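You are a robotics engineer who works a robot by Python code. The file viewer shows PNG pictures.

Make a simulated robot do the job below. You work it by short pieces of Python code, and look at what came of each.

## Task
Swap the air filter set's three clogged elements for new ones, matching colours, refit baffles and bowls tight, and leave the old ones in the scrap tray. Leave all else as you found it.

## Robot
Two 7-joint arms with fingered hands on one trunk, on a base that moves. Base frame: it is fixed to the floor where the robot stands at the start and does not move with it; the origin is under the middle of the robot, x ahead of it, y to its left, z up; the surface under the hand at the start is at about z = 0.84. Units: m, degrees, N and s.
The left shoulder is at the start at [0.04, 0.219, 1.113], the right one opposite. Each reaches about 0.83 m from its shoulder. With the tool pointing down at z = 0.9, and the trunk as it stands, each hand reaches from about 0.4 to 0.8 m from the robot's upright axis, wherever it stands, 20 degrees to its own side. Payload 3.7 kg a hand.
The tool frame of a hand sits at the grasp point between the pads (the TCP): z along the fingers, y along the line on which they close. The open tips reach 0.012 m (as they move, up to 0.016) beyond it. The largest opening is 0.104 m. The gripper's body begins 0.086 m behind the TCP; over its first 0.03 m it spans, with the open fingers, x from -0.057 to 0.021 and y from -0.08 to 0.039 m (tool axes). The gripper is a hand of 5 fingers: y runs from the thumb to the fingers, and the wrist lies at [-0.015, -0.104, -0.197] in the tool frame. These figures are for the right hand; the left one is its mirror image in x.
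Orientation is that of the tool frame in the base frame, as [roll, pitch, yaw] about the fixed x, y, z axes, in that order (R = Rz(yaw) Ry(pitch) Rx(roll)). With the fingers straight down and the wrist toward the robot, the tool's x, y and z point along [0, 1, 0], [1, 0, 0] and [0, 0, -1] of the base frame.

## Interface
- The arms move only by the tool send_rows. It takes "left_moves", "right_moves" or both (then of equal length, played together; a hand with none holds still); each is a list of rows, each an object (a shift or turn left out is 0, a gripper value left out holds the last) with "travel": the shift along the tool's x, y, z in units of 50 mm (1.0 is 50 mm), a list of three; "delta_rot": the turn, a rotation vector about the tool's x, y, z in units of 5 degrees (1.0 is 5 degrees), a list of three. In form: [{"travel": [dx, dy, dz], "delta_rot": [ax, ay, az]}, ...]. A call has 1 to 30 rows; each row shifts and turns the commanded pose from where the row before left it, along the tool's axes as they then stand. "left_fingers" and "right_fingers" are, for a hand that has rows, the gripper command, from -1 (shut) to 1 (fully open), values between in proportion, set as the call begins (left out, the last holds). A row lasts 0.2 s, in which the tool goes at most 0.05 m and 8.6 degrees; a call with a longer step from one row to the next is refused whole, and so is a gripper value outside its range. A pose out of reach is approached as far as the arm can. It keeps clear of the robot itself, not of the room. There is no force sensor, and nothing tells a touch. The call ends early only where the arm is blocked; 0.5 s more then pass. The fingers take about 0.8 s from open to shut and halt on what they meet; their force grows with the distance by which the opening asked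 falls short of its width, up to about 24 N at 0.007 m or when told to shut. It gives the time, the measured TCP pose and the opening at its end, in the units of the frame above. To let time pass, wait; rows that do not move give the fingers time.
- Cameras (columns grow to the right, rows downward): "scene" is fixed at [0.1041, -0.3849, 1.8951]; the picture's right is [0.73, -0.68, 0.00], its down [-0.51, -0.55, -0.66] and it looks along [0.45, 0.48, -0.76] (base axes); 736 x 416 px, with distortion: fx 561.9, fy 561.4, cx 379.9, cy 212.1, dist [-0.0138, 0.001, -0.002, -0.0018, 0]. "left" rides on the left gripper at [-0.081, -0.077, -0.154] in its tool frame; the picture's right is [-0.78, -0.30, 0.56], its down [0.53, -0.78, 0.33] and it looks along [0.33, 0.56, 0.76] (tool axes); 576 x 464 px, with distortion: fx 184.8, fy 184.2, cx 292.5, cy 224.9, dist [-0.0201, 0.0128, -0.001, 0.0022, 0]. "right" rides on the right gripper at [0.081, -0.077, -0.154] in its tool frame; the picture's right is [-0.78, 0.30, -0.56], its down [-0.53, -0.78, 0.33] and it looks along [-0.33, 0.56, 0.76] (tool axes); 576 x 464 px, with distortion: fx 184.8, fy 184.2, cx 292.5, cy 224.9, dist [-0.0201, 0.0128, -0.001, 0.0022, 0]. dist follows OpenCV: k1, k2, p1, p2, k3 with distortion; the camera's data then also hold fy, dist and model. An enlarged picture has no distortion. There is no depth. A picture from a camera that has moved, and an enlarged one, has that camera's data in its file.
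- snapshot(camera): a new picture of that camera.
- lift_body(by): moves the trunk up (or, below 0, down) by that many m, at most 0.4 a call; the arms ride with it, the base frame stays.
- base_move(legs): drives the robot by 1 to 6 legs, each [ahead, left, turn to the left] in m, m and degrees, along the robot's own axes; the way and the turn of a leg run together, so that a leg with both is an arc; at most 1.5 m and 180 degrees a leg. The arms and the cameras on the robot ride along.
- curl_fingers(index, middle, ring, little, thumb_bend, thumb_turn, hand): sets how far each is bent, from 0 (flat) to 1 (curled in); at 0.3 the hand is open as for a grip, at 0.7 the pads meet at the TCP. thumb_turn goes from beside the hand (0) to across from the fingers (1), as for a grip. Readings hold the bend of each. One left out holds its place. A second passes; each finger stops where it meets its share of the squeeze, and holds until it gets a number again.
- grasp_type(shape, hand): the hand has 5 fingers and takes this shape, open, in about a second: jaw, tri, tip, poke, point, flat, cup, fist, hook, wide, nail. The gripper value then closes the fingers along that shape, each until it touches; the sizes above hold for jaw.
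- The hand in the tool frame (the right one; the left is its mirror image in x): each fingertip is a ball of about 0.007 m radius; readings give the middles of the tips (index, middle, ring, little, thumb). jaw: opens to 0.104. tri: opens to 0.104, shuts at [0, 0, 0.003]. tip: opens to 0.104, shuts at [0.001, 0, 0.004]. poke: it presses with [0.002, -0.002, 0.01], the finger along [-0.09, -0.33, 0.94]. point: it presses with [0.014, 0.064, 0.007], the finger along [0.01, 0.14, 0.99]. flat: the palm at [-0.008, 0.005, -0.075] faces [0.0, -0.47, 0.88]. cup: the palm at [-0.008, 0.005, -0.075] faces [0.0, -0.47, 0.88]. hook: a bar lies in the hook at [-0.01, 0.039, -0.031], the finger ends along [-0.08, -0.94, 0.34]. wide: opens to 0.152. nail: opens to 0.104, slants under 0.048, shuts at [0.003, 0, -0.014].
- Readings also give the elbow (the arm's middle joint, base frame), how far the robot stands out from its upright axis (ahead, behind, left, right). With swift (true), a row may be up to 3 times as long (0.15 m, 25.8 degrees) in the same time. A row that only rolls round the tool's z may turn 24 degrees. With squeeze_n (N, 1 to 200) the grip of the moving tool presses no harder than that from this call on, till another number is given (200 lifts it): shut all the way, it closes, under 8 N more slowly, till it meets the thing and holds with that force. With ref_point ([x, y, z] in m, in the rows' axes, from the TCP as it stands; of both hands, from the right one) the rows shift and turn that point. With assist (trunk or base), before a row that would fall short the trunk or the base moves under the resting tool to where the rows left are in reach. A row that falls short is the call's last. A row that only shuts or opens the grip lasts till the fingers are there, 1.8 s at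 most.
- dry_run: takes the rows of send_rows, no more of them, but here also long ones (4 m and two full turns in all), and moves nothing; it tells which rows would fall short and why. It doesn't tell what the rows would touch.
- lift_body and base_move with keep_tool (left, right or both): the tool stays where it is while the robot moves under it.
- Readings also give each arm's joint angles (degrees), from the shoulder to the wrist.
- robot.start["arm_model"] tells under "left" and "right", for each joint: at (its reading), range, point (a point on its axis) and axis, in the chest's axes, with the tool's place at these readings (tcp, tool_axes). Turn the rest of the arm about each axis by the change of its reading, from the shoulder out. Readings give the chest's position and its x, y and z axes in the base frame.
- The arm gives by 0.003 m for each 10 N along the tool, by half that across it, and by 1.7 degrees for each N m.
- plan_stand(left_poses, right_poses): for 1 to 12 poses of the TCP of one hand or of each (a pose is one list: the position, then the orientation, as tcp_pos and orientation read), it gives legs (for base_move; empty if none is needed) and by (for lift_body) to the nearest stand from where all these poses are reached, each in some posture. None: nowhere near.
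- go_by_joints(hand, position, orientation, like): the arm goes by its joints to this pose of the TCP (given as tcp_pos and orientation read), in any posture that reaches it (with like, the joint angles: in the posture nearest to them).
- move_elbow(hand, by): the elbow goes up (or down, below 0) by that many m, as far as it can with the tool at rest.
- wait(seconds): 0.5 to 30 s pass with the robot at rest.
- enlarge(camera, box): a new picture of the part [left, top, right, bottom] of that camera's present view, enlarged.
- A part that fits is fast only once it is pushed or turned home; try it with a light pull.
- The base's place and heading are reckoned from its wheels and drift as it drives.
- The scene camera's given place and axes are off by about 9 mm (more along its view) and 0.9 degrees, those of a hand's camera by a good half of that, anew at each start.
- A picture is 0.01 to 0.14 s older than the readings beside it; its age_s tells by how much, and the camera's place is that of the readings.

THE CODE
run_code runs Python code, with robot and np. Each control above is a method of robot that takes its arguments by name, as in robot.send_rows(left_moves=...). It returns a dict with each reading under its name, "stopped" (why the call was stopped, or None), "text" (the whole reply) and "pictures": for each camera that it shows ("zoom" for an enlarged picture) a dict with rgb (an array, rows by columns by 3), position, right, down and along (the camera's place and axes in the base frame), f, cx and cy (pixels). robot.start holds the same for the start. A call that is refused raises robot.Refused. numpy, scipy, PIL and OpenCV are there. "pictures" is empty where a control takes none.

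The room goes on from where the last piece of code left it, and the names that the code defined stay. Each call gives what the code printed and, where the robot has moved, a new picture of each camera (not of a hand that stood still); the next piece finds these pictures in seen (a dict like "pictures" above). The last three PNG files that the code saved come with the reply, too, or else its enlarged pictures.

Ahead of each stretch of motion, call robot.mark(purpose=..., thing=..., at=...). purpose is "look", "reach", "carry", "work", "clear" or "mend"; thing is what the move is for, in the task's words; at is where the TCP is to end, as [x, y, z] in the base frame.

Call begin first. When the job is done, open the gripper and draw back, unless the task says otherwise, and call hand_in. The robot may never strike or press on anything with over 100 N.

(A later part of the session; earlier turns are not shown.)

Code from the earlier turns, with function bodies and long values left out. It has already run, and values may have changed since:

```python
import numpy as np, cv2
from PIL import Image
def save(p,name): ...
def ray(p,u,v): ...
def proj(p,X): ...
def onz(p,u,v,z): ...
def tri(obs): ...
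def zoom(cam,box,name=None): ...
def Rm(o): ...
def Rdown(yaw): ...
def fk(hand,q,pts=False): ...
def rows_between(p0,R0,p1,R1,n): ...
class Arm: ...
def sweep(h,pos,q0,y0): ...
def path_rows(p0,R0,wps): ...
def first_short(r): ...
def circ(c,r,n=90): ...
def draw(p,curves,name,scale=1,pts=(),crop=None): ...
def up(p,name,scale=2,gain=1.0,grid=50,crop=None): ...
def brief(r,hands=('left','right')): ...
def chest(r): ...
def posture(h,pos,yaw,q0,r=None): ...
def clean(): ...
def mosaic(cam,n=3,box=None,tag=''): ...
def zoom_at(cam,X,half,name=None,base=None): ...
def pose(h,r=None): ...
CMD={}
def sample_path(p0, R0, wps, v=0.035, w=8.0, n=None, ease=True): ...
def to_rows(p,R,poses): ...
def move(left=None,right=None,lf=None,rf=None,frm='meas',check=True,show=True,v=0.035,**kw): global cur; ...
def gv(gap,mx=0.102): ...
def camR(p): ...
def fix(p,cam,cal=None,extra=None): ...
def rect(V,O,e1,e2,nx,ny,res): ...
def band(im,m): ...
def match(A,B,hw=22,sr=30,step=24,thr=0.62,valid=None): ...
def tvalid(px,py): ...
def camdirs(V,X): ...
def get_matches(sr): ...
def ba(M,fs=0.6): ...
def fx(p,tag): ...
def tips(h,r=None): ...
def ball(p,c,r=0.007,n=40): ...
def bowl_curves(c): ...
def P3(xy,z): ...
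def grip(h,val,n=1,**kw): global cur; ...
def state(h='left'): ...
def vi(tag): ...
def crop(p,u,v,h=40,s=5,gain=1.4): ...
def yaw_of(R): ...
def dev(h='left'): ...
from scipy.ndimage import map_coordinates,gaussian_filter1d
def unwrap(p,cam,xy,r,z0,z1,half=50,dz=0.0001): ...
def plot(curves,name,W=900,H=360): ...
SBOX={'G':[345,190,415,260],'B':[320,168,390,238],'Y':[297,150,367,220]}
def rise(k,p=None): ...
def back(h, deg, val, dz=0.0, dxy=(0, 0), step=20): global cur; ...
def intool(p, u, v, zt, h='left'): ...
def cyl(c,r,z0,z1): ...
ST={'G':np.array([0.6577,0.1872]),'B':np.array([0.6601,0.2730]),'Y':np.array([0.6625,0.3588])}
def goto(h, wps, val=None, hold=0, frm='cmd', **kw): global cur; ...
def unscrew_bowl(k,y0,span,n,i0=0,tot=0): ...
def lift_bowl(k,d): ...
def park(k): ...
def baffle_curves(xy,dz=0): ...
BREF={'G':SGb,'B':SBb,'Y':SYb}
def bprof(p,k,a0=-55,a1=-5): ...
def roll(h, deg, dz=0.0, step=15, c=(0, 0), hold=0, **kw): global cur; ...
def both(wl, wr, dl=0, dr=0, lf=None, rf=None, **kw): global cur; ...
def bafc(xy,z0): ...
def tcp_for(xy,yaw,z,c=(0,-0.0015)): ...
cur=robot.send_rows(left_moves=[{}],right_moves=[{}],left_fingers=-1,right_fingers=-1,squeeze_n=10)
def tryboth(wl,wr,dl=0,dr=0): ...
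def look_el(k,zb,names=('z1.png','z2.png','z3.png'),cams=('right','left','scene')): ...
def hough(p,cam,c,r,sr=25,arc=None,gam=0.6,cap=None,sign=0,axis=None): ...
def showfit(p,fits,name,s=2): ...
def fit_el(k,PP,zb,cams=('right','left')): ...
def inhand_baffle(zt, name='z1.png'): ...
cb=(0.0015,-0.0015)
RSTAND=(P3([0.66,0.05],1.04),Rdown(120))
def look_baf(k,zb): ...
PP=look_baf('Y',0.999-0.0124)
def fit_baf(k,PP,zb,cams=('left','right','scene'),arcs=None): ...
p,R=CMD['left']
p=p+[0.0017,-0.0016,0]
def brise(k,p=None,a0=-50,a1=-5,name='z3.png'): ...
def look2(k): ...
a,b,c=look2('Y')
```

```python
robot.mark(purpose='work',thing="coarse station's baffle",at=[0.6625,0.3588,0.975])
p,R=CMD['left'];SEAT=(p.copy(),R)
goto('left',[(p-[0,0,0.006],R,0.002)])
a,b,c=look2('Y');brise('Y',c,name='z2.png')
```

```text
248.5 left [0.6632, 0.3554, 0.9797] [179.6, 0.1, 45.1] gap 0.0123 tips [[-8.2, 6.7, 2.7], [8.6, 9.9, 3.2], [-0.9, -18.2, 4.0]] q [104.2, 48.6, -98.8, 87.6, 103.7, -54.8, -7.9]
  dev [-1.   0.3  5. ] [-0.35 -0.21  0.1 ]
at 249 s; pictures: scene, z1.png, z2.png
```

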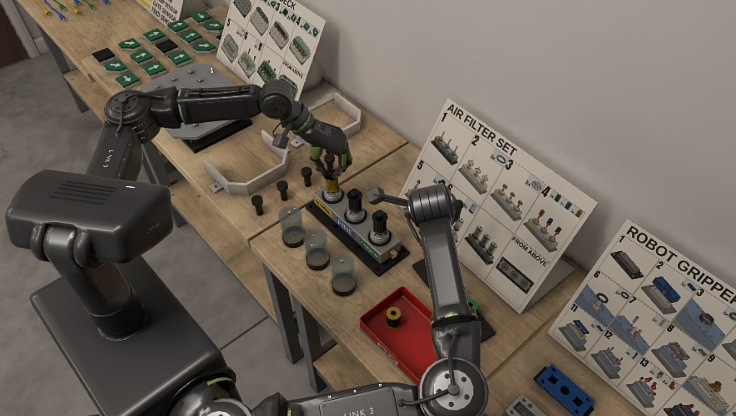

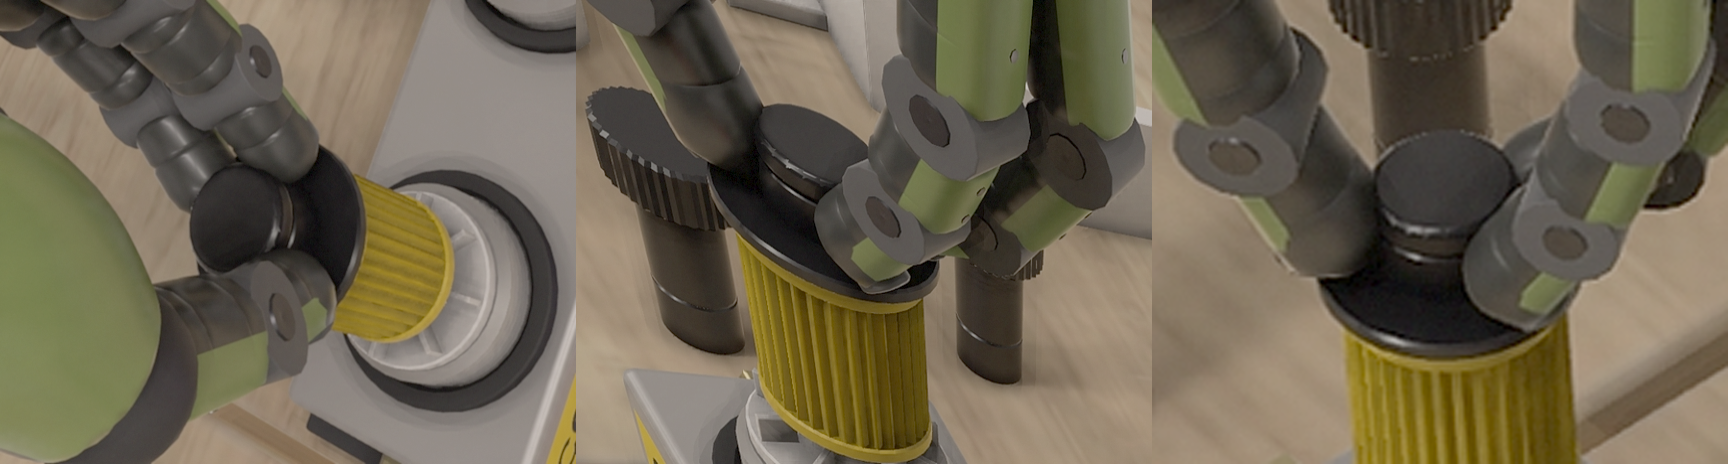

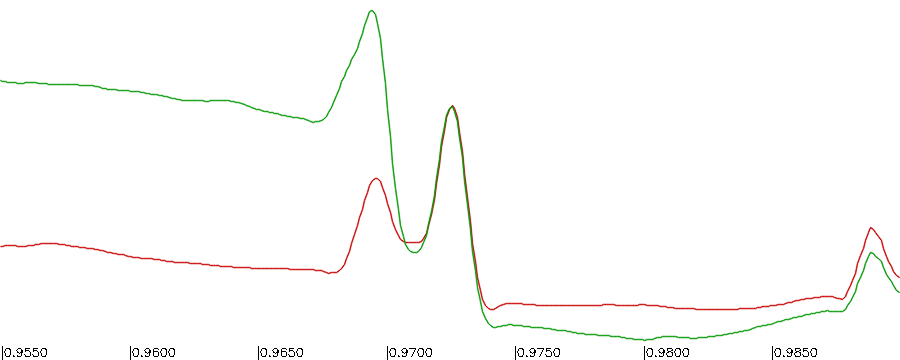

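```python
goto('left',[(SEAT[0]+[0,0,0.0007],R,0.003)])
a,b,c=look2('Y');brise('Y',c,name='z2.png')
```

```text
249.4 left [0.6633, 0.3555, 0.9798] [-180.0, 0.2, 45.1] gap 0.0119 tips [[-8.4, 7.2, 4.3], [8.6, 9.9, 3.2], [-0.9, -18.2, 4.0]] q [104.3, 48.4, -98.6, 87.4, 103.9, -55.4, -7.9]
  dev [-0.9  0.4 -1.6] [-0.14  0.14  0.1 ]
at 249 s; pictures: scene, z1.png, z2.png
```

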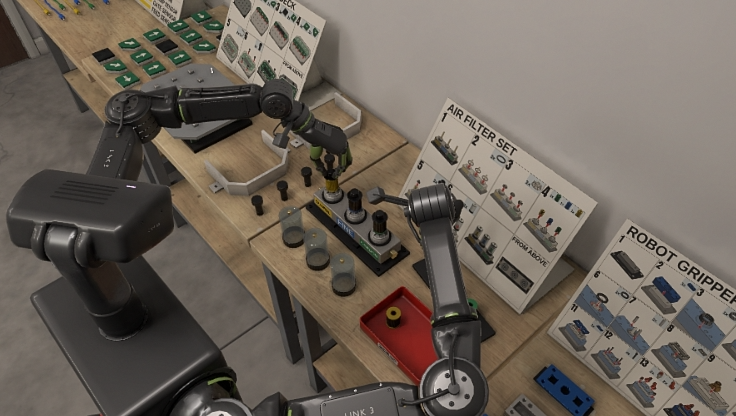

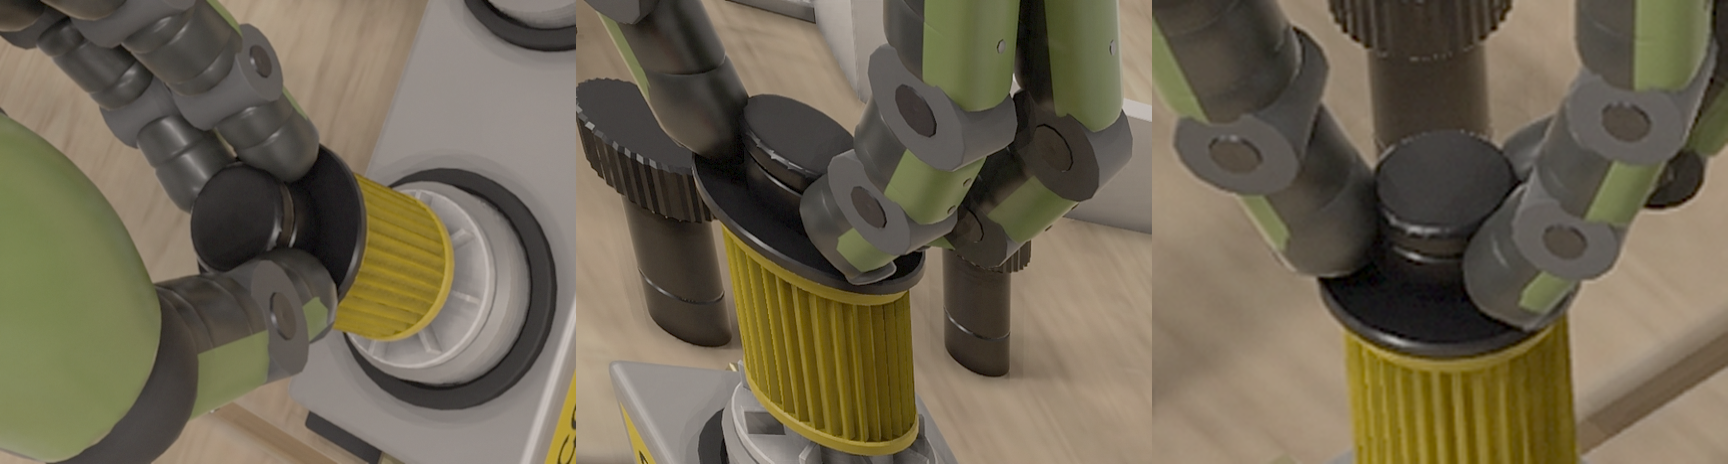

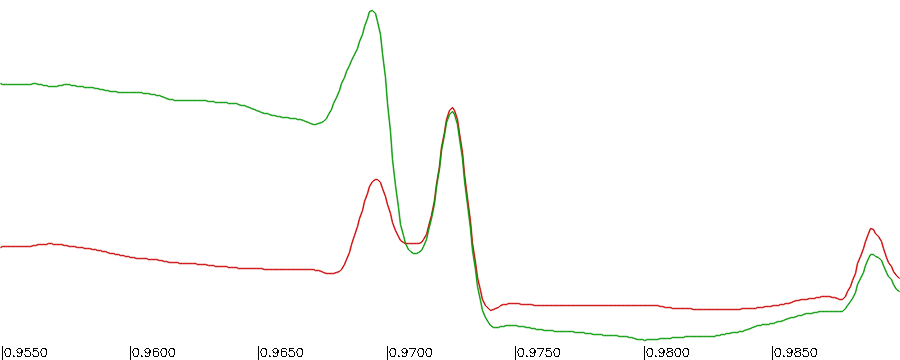

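```python
robot.mark(purpose='clear',thing="coarse station's baffle",at=[0.6625,0.357,1.005])
p,R=CMD['left']
goto('left',[(P3(p,1.003),R,0.012)],val=gv(0.034),hold=2)
p,R=CMD['left'];CMD['left']=(p+[-0.0015,0.0015,-0.0003],R)
robot.mark(purpose='reach',thing="fine station's baffle",at=[0.661,0.272,0.981])
goto('left',[(tcp_for(ST['B'],45,1.008)+[0,0.03,0],R),(tcp_for(ST['B'],45,1.0),R,0.025)])
def center_knob(k):
    P,R=pose('left');p=zoom_at('left',P3(ST[k],0.975),39)
    f1=hough(p,'left',P3(ST[k],0.9836),0.0093,20,gam=0.45,cap=0.02);f2=hough(p,'left',P3(ST[k],0.9295),0.015,14,arc=(-80,80));f3=hough(p,'left',P3(ST[k],0.9015),0.0278,14,arc=(-90,90),sign=1)
    showfit(p,[f1,f2,f3],'z1.png');zc=CMD['left'][0][2]
    a,b,c=intool(p,*f1[0],zc-0.9836),intool(p,*f2[0],zc-0.9295),intool(p,*f3[0],zc-0.9015);print('in tool: knob',(a*1000).round(1),'foot',(b*1000).round(1),'oring',(c*1000).round(1));return a
a=center_knob('B');brise('Y',name='z2.png')
```

```text
251.7 left [0.6642, 0.356, 1.0027] [-180.0, 0.1, 45.1] gap 0.0369 tips [[-9.0, 22.8, 2.5], [8.6, 25.2, 3.2], [-0.4, -26.3, 3.4]] q [106.0, 48.0, -97.2, 86.3, 104.9, -58.3, -8.0]
  dev [ 0.   0.9 -0.3] [-0.07  0.07  0.1 ]
253.0 left [0.6618, 0.2698, 1.0003] [-179.9, 0.1, 45.1] gap 0.0369 tips [[-9.0, 22.8, 2.5], [8.6, 25.2, 3.2], [-0.4, -26.3, 3.4]] q [107.9, 37.9, -100.5, 87.7, 100.9, -54.1, 4.6]
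  dev [ 0.6 -2.1  0.3] [-0.    0.14  0.1 ]
in tool: knob [ 0.8 -2.8 16.4] foot [-0.3 -3.6 70.5] oring [ 0.4 -2.5 98.5]
at 253 s; pictures: scene, left, z1.png, z2.png
```

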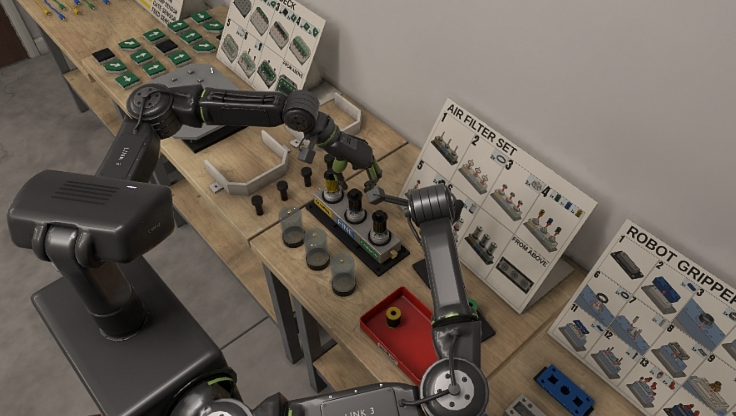

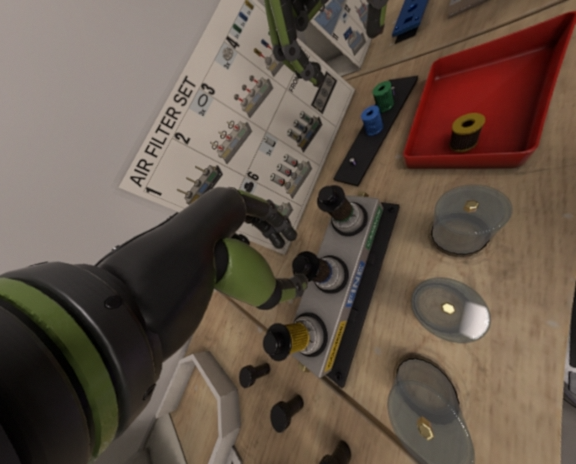

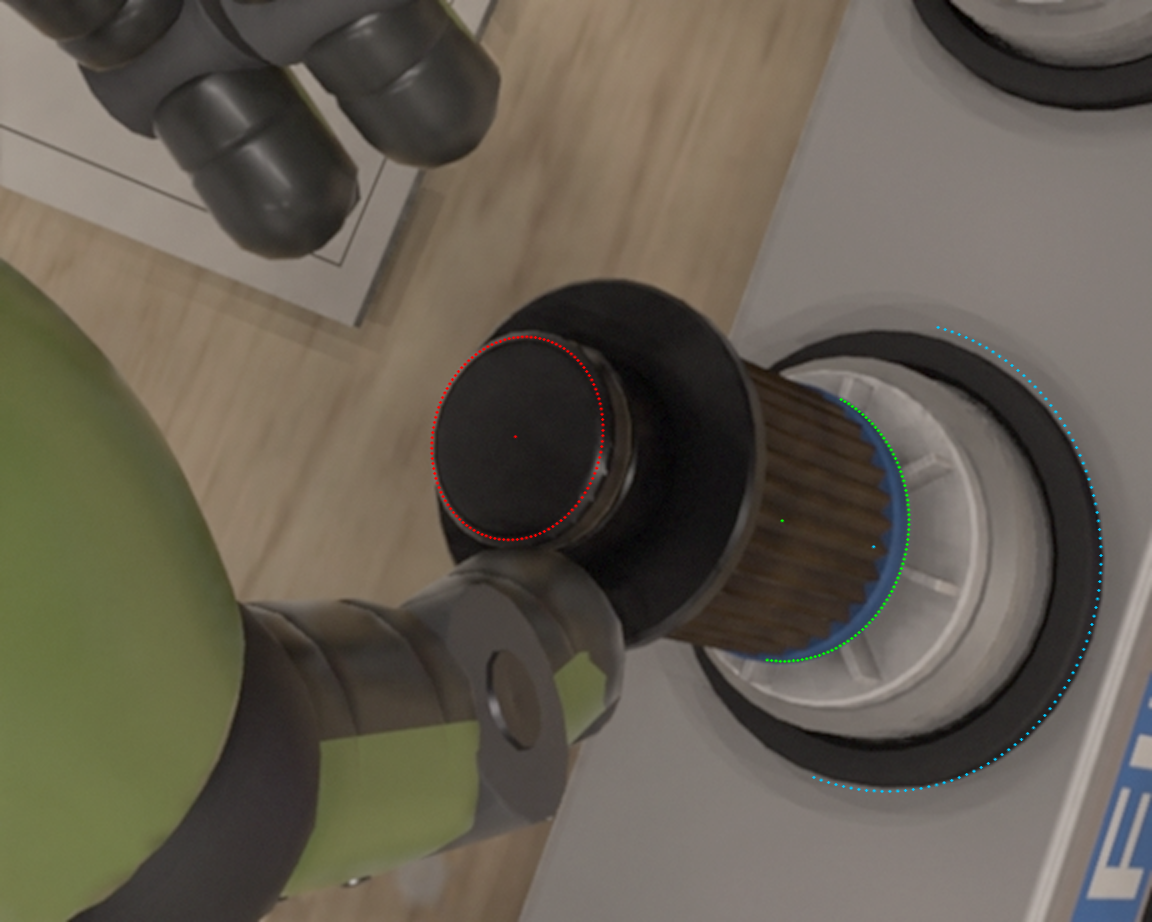

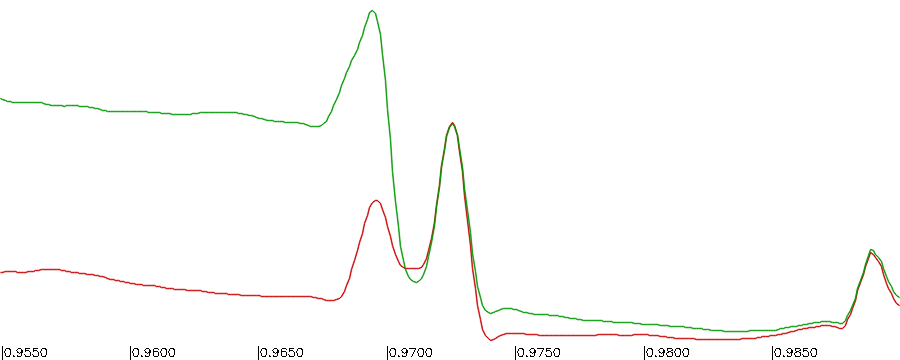

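```python
def bgauge(k,p=None,a0=-50,a1=-5):
    p=p or zoom('scene',SBOX[k]);z,a=bprof(BREF[k],k,a0,a1);_,b=bprof(p,k,a0,a1)
    # the bright upper edge of the disc: last peak before the drop to the dark top
    def edge(a):
        g=gaussian_filter1d(a,2,order=1);w=(z>0.9705)&(z<0.986);i=np.where(w)[0]
        from scipy.signal import find_peaks
        pk,_=find_peaks(-g[i],height=0.35*(-g[i]).max());return z[i[pk]]
    return edge(a).round(4),edge(b).round(4)
p,R=CMD['left'];p=p+R@np.array([a[0]-0.0003,a[1]+0.0012,0])
goto('left',[(P3(p,0.993),R,0.008),(P3(p,0.9808),R,0.008)])
grip('left',-1,squeeze_n=12);state()
robot.mark(purpose='work',thing="fine station's baffle",at=[0.660,0.273,1.0])
p,R=CMD['left'];BSEAT=(p.copy(),R)
for dz in [0.002,0.0035,0.005]:
    goto('left',[(p+[0,0,dz],R,0.002)]);e0,e1_=bgauge('B');print(dz,e0,e1_)
    if e1_[-1]-e0[-1]>0.0005: break
a,b,c=look2('B');brise('B',c,name='z2.png')
```

```text
254.4 left [0.6604, 0.2723, 0.9805] [-180.0, 0.1, 45.1] gap 0.0369 tips [[-9.0, 22.8, 2.5], [8.6, 25.2, 3.2], [-0.4, -26.3, 3.4]] q [106.1, 38.6, -101.1, 89.0, 99.0, -52.1, 5.3]
  dev [ 0.1 -1.1 -0.3] [-0.07  0.07  0.1 ]
255.7 left [0.6611, 0.2713, 0.9815] [179.9, 0.1, 45.1] gap 0.0159 tips [[-8.5, 13.7, 3.8], [8.5, 12.2, 4.1], [-0.3, -19.1, 3.4]] q [106.1, 38.6, -101.0, 89.0, 99.0, -52.1, 5.2]
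256.6 left [0.6609, 0.2711, 0.9818] [-180.0, 0.1, 45.1] gap 0.0109 tips [[-9.0, 8.1, 3.9], [9.8, 10.4, 4.6], [0.0, -16.8, 1.6]] q [106.2, 38.6, -100.9, 89.0, 99.1, -52.3, 5.2]
  dev [ 0.6 -2.3 -1. ] [-0.07  0.07  0.1 ]
0.002 [0.9728] [0.9728]
257.1 left [0.6619, 0.2717, 0.9826] [-179.9, 0.1, 45.1] gap 0.0098 tips [[-8.3, 9.2, 4.3], [7.7, 10.5, 4.4], [0.0, -16.8, 1.6]] q [106.2, 38.6, -100.9, 88.9, 99.2, -52.5, 5.2]
  dev [ 1.6 -1.7 -1.7] [-0.    0.14  0.1 ]
0.0035 [0.9728] [0.9728]
257.6 left [0.6619, 0.2718, 0.983] [-179.8, 0.1, 45.1] gap 0.0099 tips [[-8.3, 9.2, 4.3], [7.7, 10.5, 4.4], [0.0, -16.8, 1.6]] q [106.3, 38.6, -100.8, 88.9, 99.2, -52.6, 5.2]
  dev [ 1.6 -1.6 -2.8] [0.07 0.21 0.1 ]
0.005 [0.9728] [0.9728]
at 258 s; pictures: scene, left, z1.png, z2.png
```

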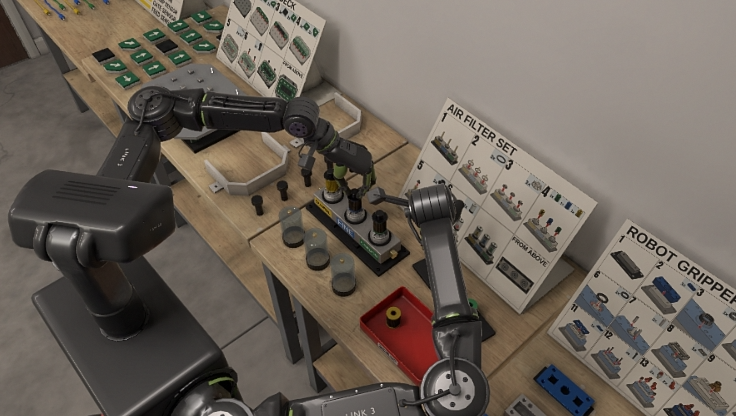

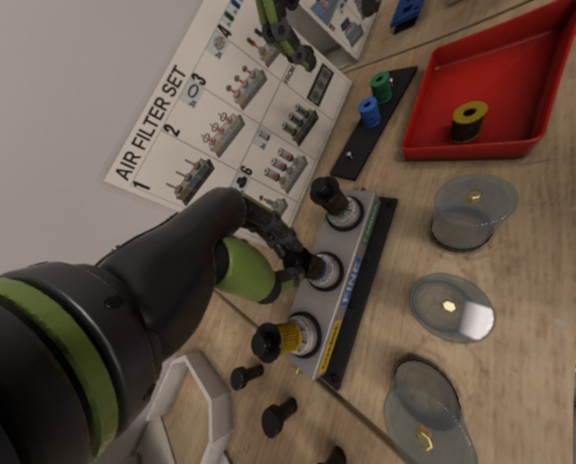

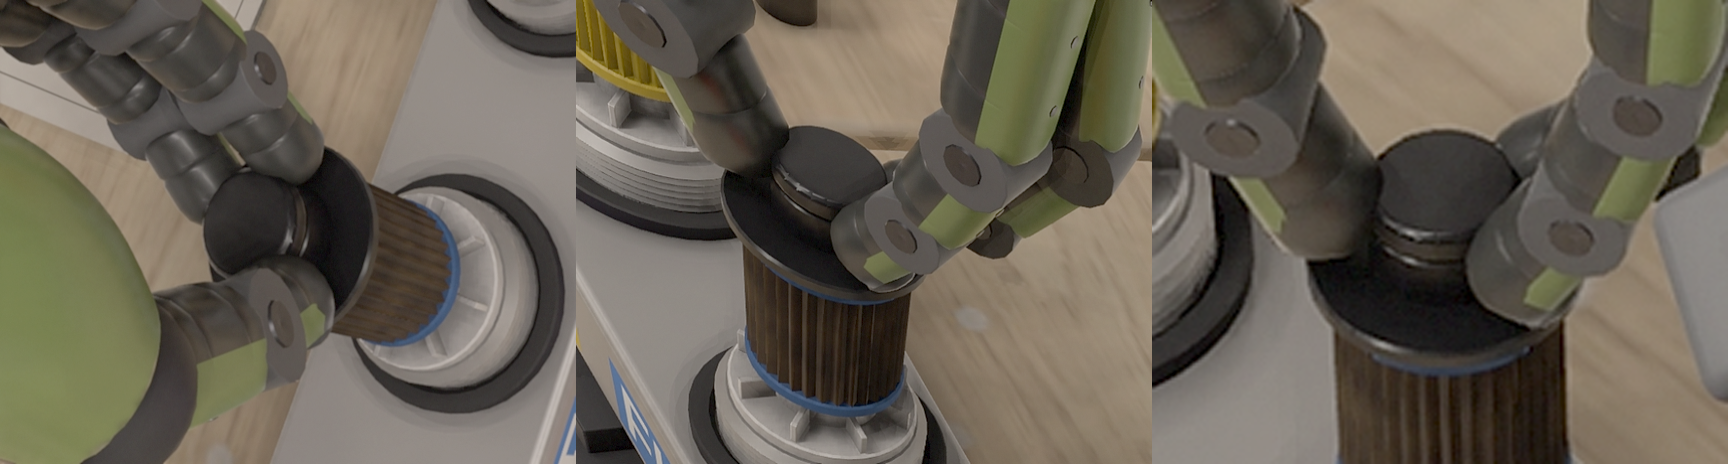

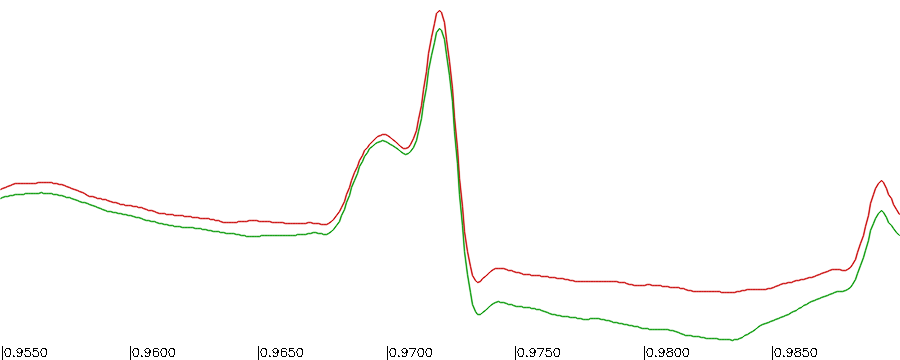

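```python
p,R=BSEAT
goto('left',[(p-[0,0,0.0010],R,0.003)],val=gv(0.021),hold=1)
grip('left',-1,n=6,squeeze_n=17);state()
a,b,c=look2('B')
```

```text
259.4 left [0.6606, 0.2722, 0.9797] [-179.9, 0.1, 45.1] gap 0.0221 tips [[-8.1, 18.1, 3.5], [8.3, 17.3, 3.9], [0.1, -18.4, 2.7]] q [105.8, 38.6, -100.8, 88.9, 98.8, -52.2, 5.2]
  dev [ 0.3 -1.2 -0.1] [-0.    0.14  0.1 ]
261.1 left [0.6586, 0.2701, 0.9799] [179.9, 0.0, 45.0] gap 0.0124 tips [[-9.9, 11.6, 3.1], [9.2, 15.7, 4.3], [0.6, -17.1, 3.0]] q [105.8, 38.6, -100.8, 89.0, 98.8, -52.1, 5.3]
at 261 s; pictures: scene, z1.png
```

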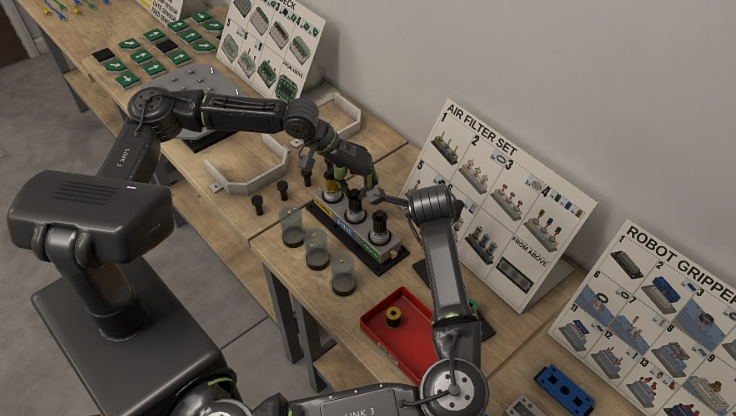

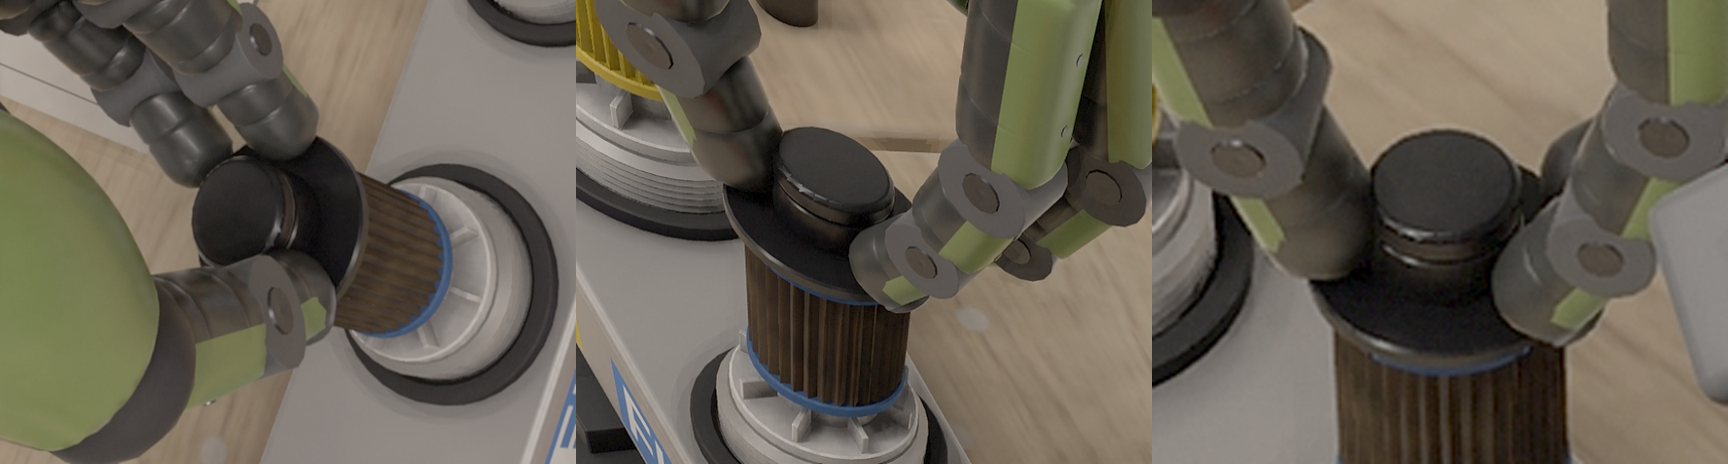

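```python
p,R=BSEAT
goto('left',[(p+[0,0,0.0003],R,0.002),(p+[0,0,0.0003],R)],val=-1)
grip('left',-1,n=2);state()
a,b,c=look2('B')
```

```text
261.4 left [0.6585, 0.2702, 0.98] [179.9, 0.0, 45.0] gap 0.0124 tips [[-9.9, 11.6, 3.1], [9.2, 15.7, 4.3], [0.6, -17.1, 3.0]] q [105.8, 38.6, -100.8, 89.0, 98.9, -52.1, 5.2]
  dev [-1.8 -3.2 -1.1] [-0.07 -0.07 -0.  ]
261.9 left [0.6585, 0.2702, 0.98] [179.9, 0.0, 45.0] gap 0.012 tips [[-9.9, 11.6, 3.1], [9.2, 15.7, 4.3], [0.6, -17.1, 3.0]] q [105.8, 38.7, -100.8, 89.0, 98.9, -52.1, 5.2]
at 262 s; pictures: scene, z1.png
```

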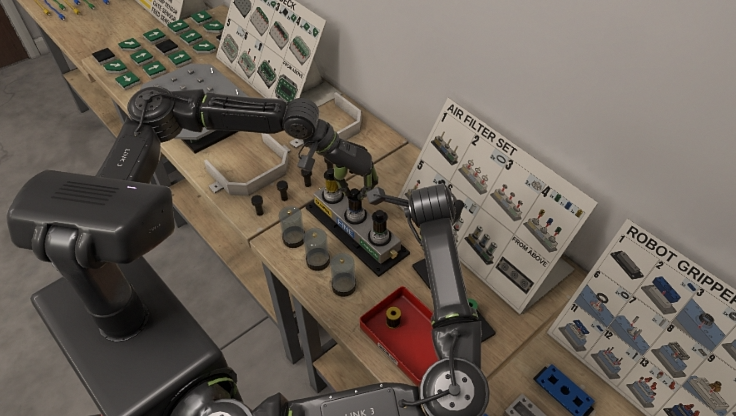

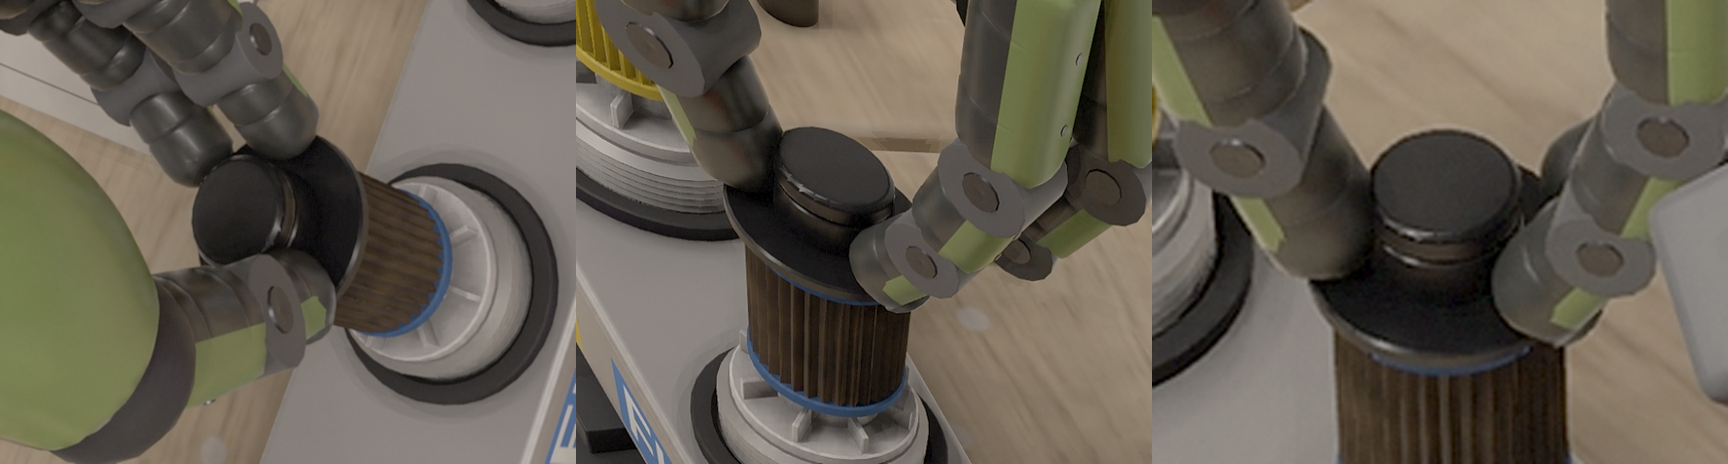

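```python
p,R=BSEAT
for dz in [0.0025,0.005]:
    goto('left',[(p+[0,0,dz],R,0.003)]);e0,e1_=bgauge('B');print(dz,e0,e1_)
    if e1_[-1]-e0[-1]>0.0005: break
a,b,c=look2('B')
```

```text
262.4 left [0.6584, 0.2704, 0.9801] [-179.9, 0.2, 45.0] gap 0.0119 tips [[-9.9, 11.6, 3.1], [9.2, 15.7, 4.3], [0.6, -17.1, 3.0]] q [105.8, 38.7, -100.7, 89.1, 99.0, -52.3, 5.2]
  dev [-1.9 -3.  -3.2] [-0.07  0.21 -0.  ]
0.0025 [0.9728] [0.9728]
263.1 left [0.6599, 0.271, 0.9824] [-179.7, 0.3, 45.0] gap 0.0111 tips [[-8.5, 8.9, 3.4], [10.3, 17.9, 6.0], [-0.1, -15.5, 3.2]] q [105.9, 38.8, -100.6, 89.1, 99.1, -52.7, 5.1]
  dev [-0.4 -2.4 -3.4] [ 0.    0.42 -0.  ]
0.005 [0.9728] [0.9728]
at 263 s; pictures: scene, z1.png
```

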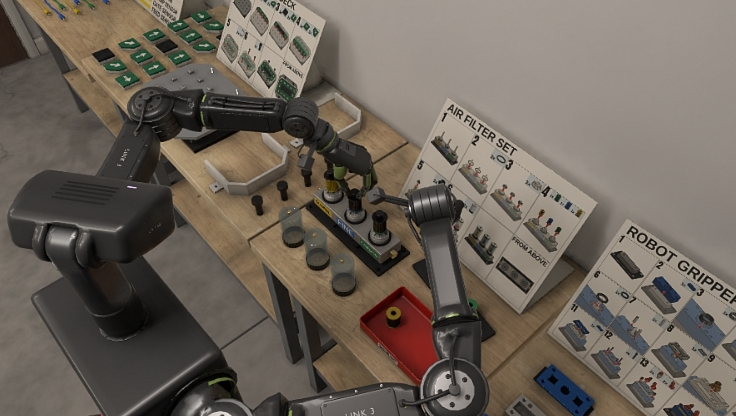

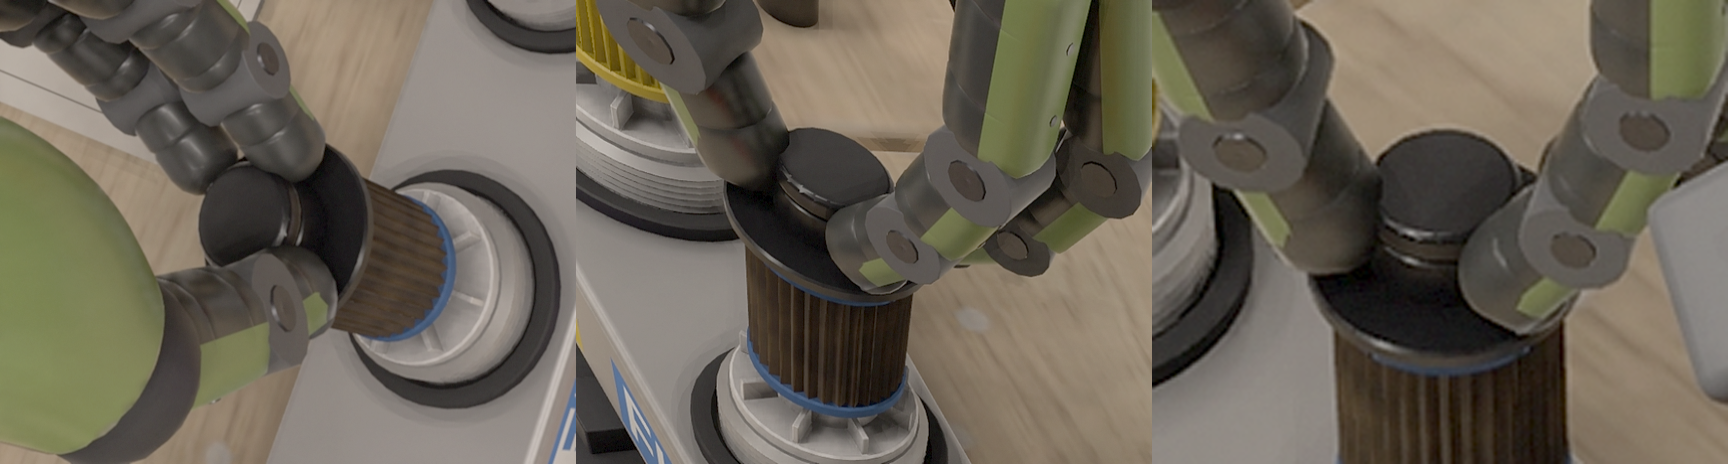

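```python
p,R=BSEAT
goto('left',[(p+[0,0,0.0010],R,0.003)],val=gv(0.026),hold=0)
grip('left',-1,n=7,squeeze_n=20);state()
a,b,c=look2('B')
```

```text
264.1 left [0.6616, 0.2711, 0.9821] [-180.0, 0.1, 45.1] gap 0.028 tips [[-8.3, 21.3, 3.8], [9.1, 21.0, 3.3], [0.3, -22.5, 3.4]] q [105.9, 38.6, -100.5, 88.8, 98.9, -52.6, 5.3]
  dev [ 1.3 -2.3  0.3] [-0.07  0.07  0.1 ]
266.4 left [0.6612, 0.2708, 0.9824] [-179.9, 0.2, 45.1] gap 0.0101 tips [[-9.2, 8.8, 3.8], [9.2, 9.9, 3.3], [-0.1, -16.6, 2.4]] q [105.9, 38.6, -100.5, 88.8, 98.9, -52.6, 5.2]
at 266 s; pictures: scene, z1.png
```

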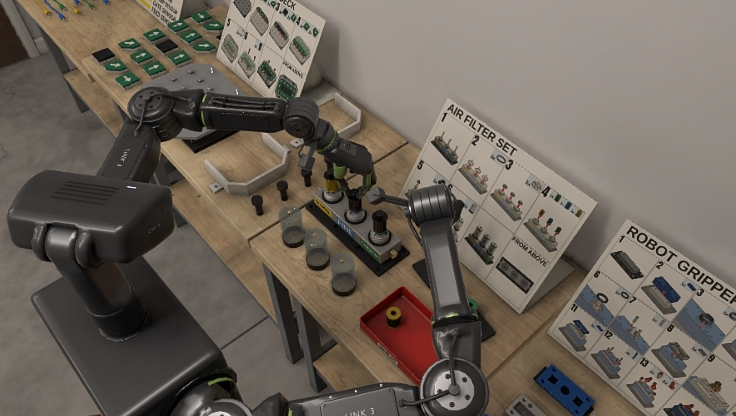

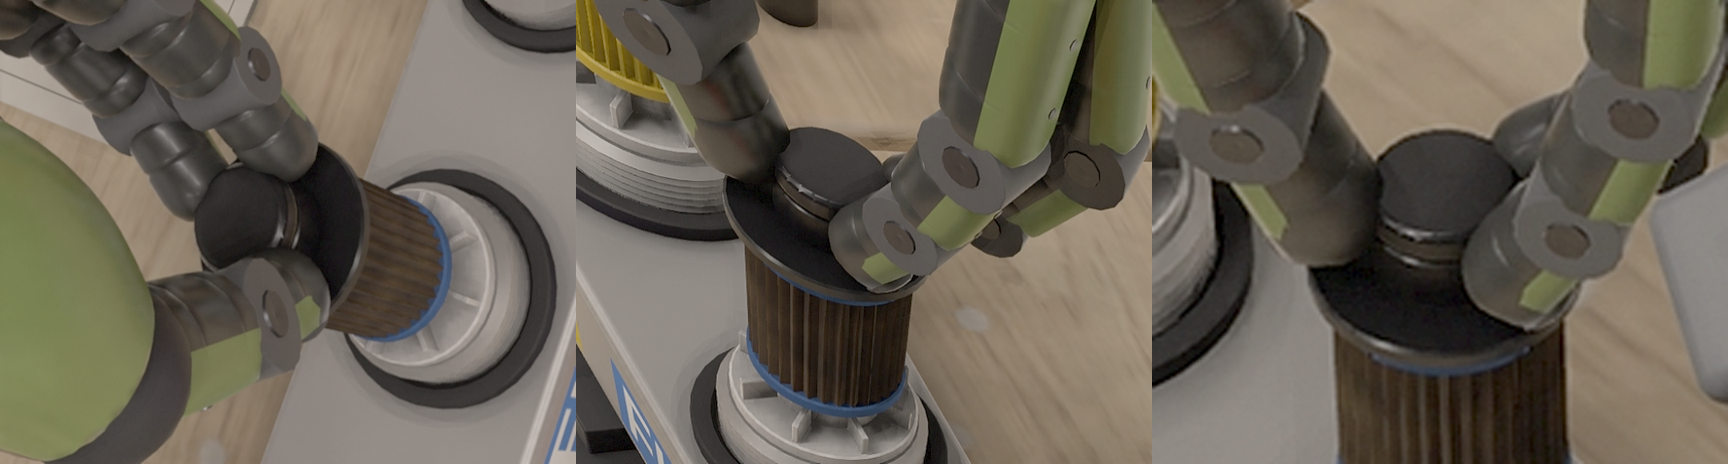

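```python
p,R=CMD['left'];BSEAT=(p.copy(),R)
for dz in [0.005,0.007,0.009]:
    goto('left',[(p+[0,0,dz],R,0.003)]);e0,e1_=bgauge('B');print(dz,e0,e1_)
    if e1_[-1]-e0[-1]>0.0005 or e1_[0]-e0[0]>0.0005 or cur['left_finger_gap']<0.007: break
a,b,c=look2('B')
```

```text
267.5 left [0.6617, 0.2717, 0.9833] [-179.9, 0.3, 45.1] gap 0.0097 tips [[-9.8, 8.3, 4.3], [8.4, 11.2, 3.1], [-0.1, -16.6, 2.4]] q [106.0, 38.7, -100.3, 89.0, 99.0, -52.9, 5.3]
  dev [ 1.4 -1.7 -3.5] [-0.14  0.28  0.1 ]
0.005 [0.9728] [0.9728]
268.7 left [0.6608, 0.2733, 0.9884] [-180.0, 0.2, 45.1] gap 0.0098 tips [[-8.7, 8.0, 4.0], [8.4, 11.2, 3.1], [-0.1, -16.6, 2.4]] q [106.4, 38.7, -100.0, 88.9, 99.3, -53.4, 5.1]
  dev [ 0.5 -0.1 -0.4] [-0.14  0.14  0.1 ]
0.007 [0.9728] [0.9723 0.9784]
at 269 s; pictures: scene, left, z1.png
```

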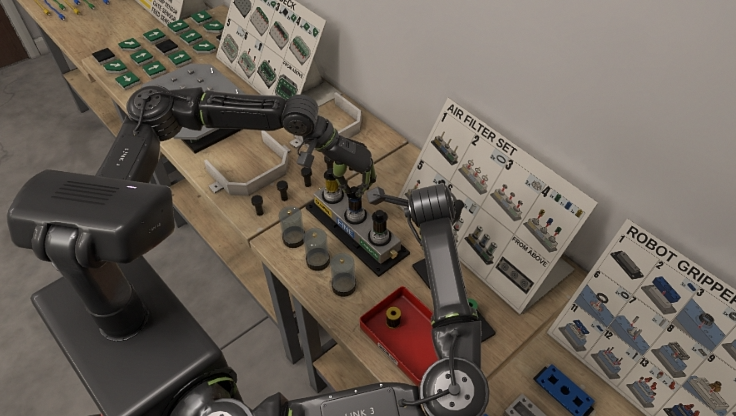

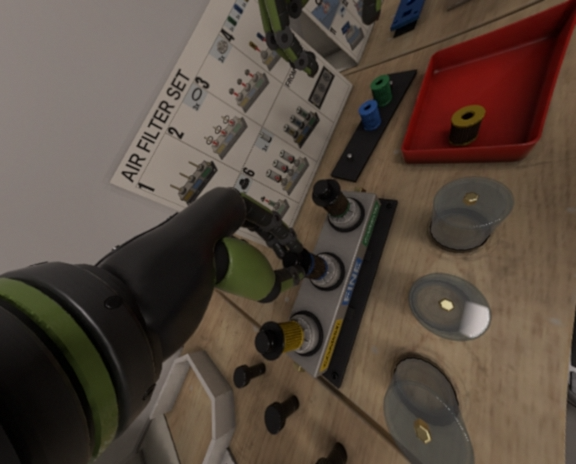

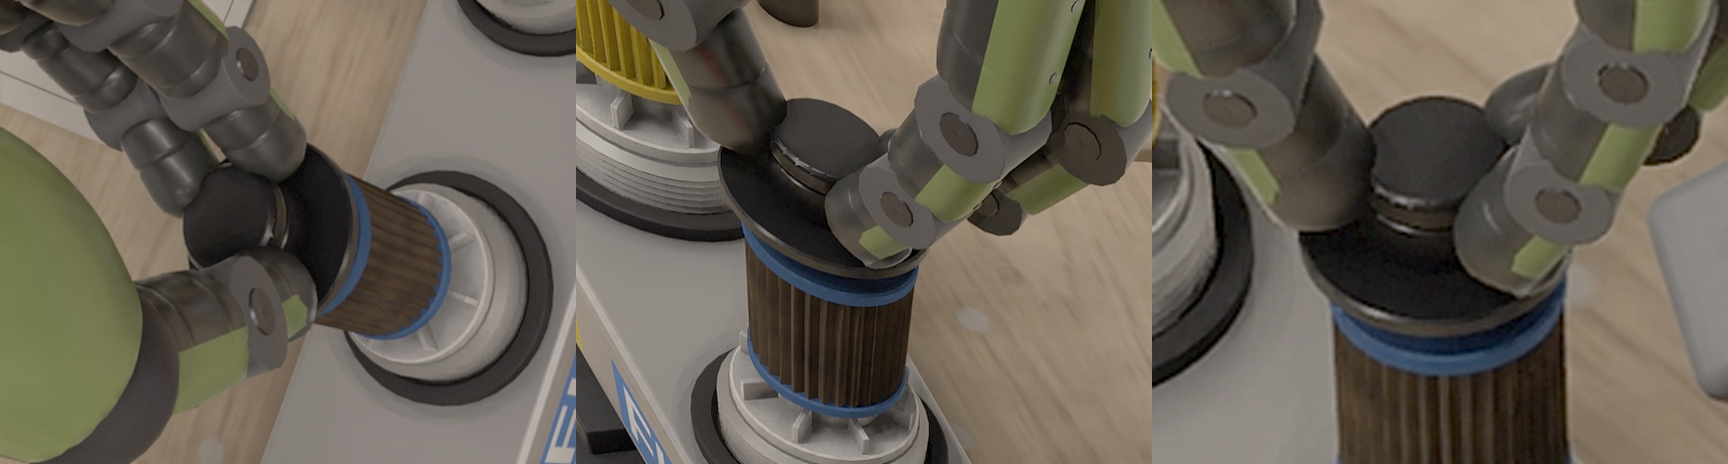

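```python
NAME={'G':'carbon (green)','B':'fine (blue)','Y':'coarse (yellow)'}
def swap_in(k,stand):
    robot.mark(purpose='carry',thing=NAME[k]+" station's baffle",at=[float(x) for x in stand])
    p,R=CMD['left']
    goto('left',[(p+[0,0,0.012],R,0.006),(P3(p,1.02),R,0.02)],val=-1,squeeze_n=10)
    robot.mark(purpose='reach',thing="old "+NAME[k]+" element",at=[*map(float,ST[k]),0.9555])
    both([(stand,R)],[(tcp_for(ST[k]-[0,0.04],112,1.03),Rdown(112)),(tcp_for(ST[k],110,1.005),Rdown(110),0.025),(tcp_for(ST[k],110,0.985),Rdown(110),0.018)],dr=2)
    p=zoom_at('right',P3(ST[k],0.965),39);f=hough(p,'right',P3(ST[k],0.9685),0.015,22);showfit(p,[f],'z1.png')
    a=intool(p,*f[0],CMD['right'][0][2]-0.9685,'right');print('element top in tool',(a*1000).round(1));return a
a=swap_in('B',P3([0.66,0.47],1.02))
```

```text
270.0 left [0.6612, 0.2721, 1.0192] [180.0, 0.2, 45.2] gap 0.0114 tips [[-9.3, 8.6, 5.1], [9.3, 10.5, 2.9], [0.1, -16.8, 3.0]] q [109.5, 38.0, -99.3, 87.2, 102.3, -56.3, 4.2]
  dev [ 0.9 -1.3 -0.8] [-0.14  0.14  0.2 ]
273.5 left [0.6616, 0.4678, 1.0184] [-180.0, 0.1, 45.1] gap 0.0118 tips [[-9.7, 9.3, 4.3], [9.3, 10.5, 2.9], [0.1, -16.8, 3.0]] q [106.7, 56.9, -95.1, 77.9, 112.2, -66.4, -25.6]
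  dev [ 1.6 -2.2 -1.6] [-0.07  0.07  0.1 ]
273.5 right [0.6619, 0.2736, 0.9859] [-179.9, 0.2, 110.0] gap 0.0481 tips [[8.7, 30.9, 4.2], [-7.9, 32.2, 4.4], [-0.3, -32.5, 2.9]] q [100.3, 1.9, -90.5, 72.3, -110.3, 70.0, -124.8]
  dev [0.4 0.1 0.9] [-0.22  0.03 -0.  ]
element top in tool [ 0.8 -2.2 16.5]
at 273 s; pictures: scene, right, left, z1.png
```

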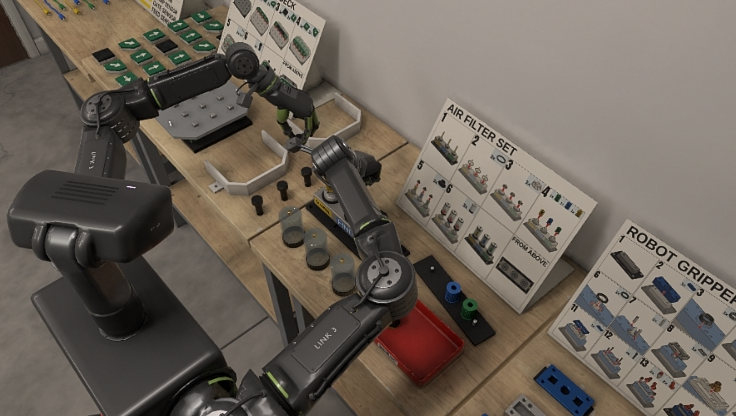

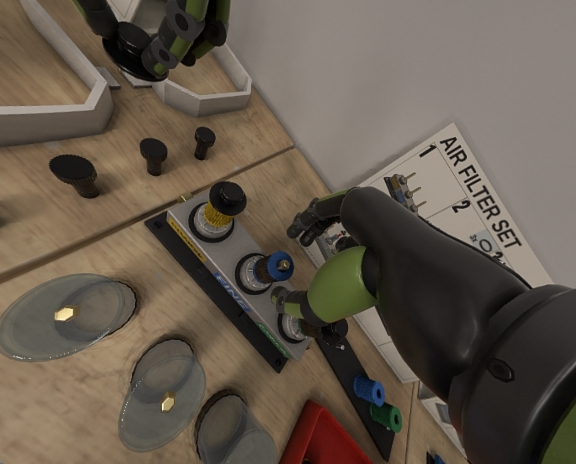

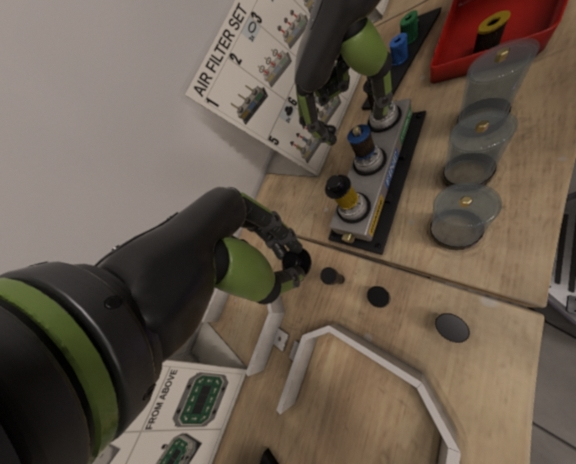

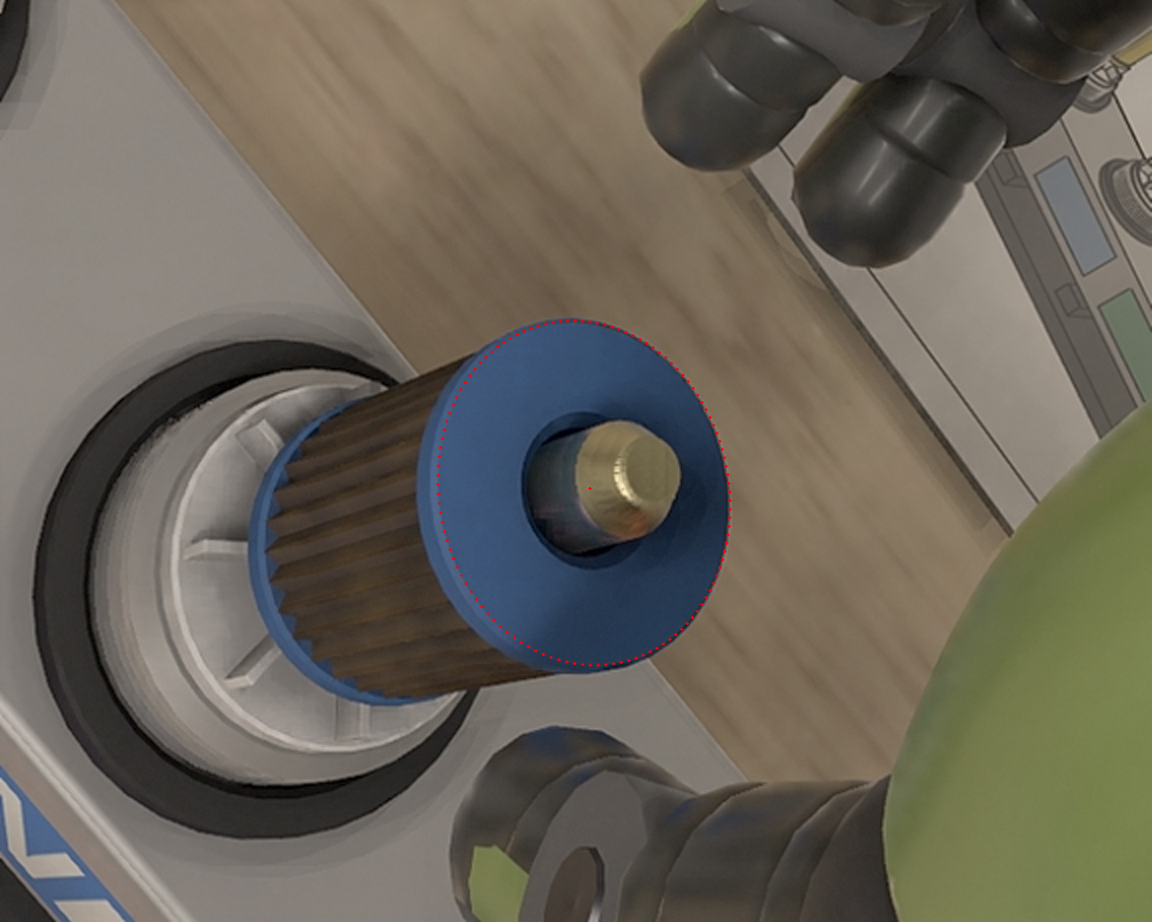

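```python
SEATR={}
def old_out(k,a):
    p,R=CMD['right'];p=p+R@np.array([a[0],a[1]+0.0012,0])
    goto('right',[(P3(p,0.9555),R,0.012)])
    grip('right',-1,squeeze_n=10);grip('right',-1,n=2) if cur['right_finger_gap']>0.027 else None;state('right');SEATR[k]=P3(p,0.9555)
    robot.mark(purpose='carry',thing="old "+NAME[k]+" element",at=[*map(float,TRAY[k]),0.874])
    goto('right',[(P3(p,0.97),R,0.012),(P3(p,1.03),R,0.022)])
    zoom_at('right',P3(ST[k],0.99),55,'z1.png')
TRAY={'B':np.array([0.55,-0.03]),'G':np.array([0.55,-0.08])}
old_out('B',a)
```

```text
274.6 right [0.6599, 0.2728, 0.9556] [-179.9, 0.3, 110.0] gap 0.0481 tips [[8.7, 30.9, 4.2], [-7.9, 32.2, 4.4], [-0.3, -32.5, 2.9]] q [97.8, 2.4, -92.5, 73.9, -113.0, 67.9, -122.5]
  dev [-0.4 -1.1  0.1] [-0.32 -0.01 -0.  ]
276.1 right [0.6602, 0.2732, 0.9558] [-179.9, 0.2, 110.0] gap 0.0226 tips [[10.2, 16.4, 4.7], [-9.4, 17.9, 4.2], [-0.9, -22.8, 3.1]] q [97.8, 2.4, -92.5, 73.9, -113.0, 67.9, -122.5]
277.7 right [0.6615, 0.2734, 1.0281] [-179.9, 0.3, 110.0] gap 0.0199 tips [[10.2, 16.4, 4.7], [-9.2, 17.0, 3.3], [-0.5, -21.5, 2.7]] q [104.3, 1.2, -88.0, 69.7, -106.4, 73.0, -128.0]
  dev [ 1.2 -0.5 -1.9] [-0.32 -0.01 -0.  ]
at 278 s; pictures: scene, right, z1.png
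```

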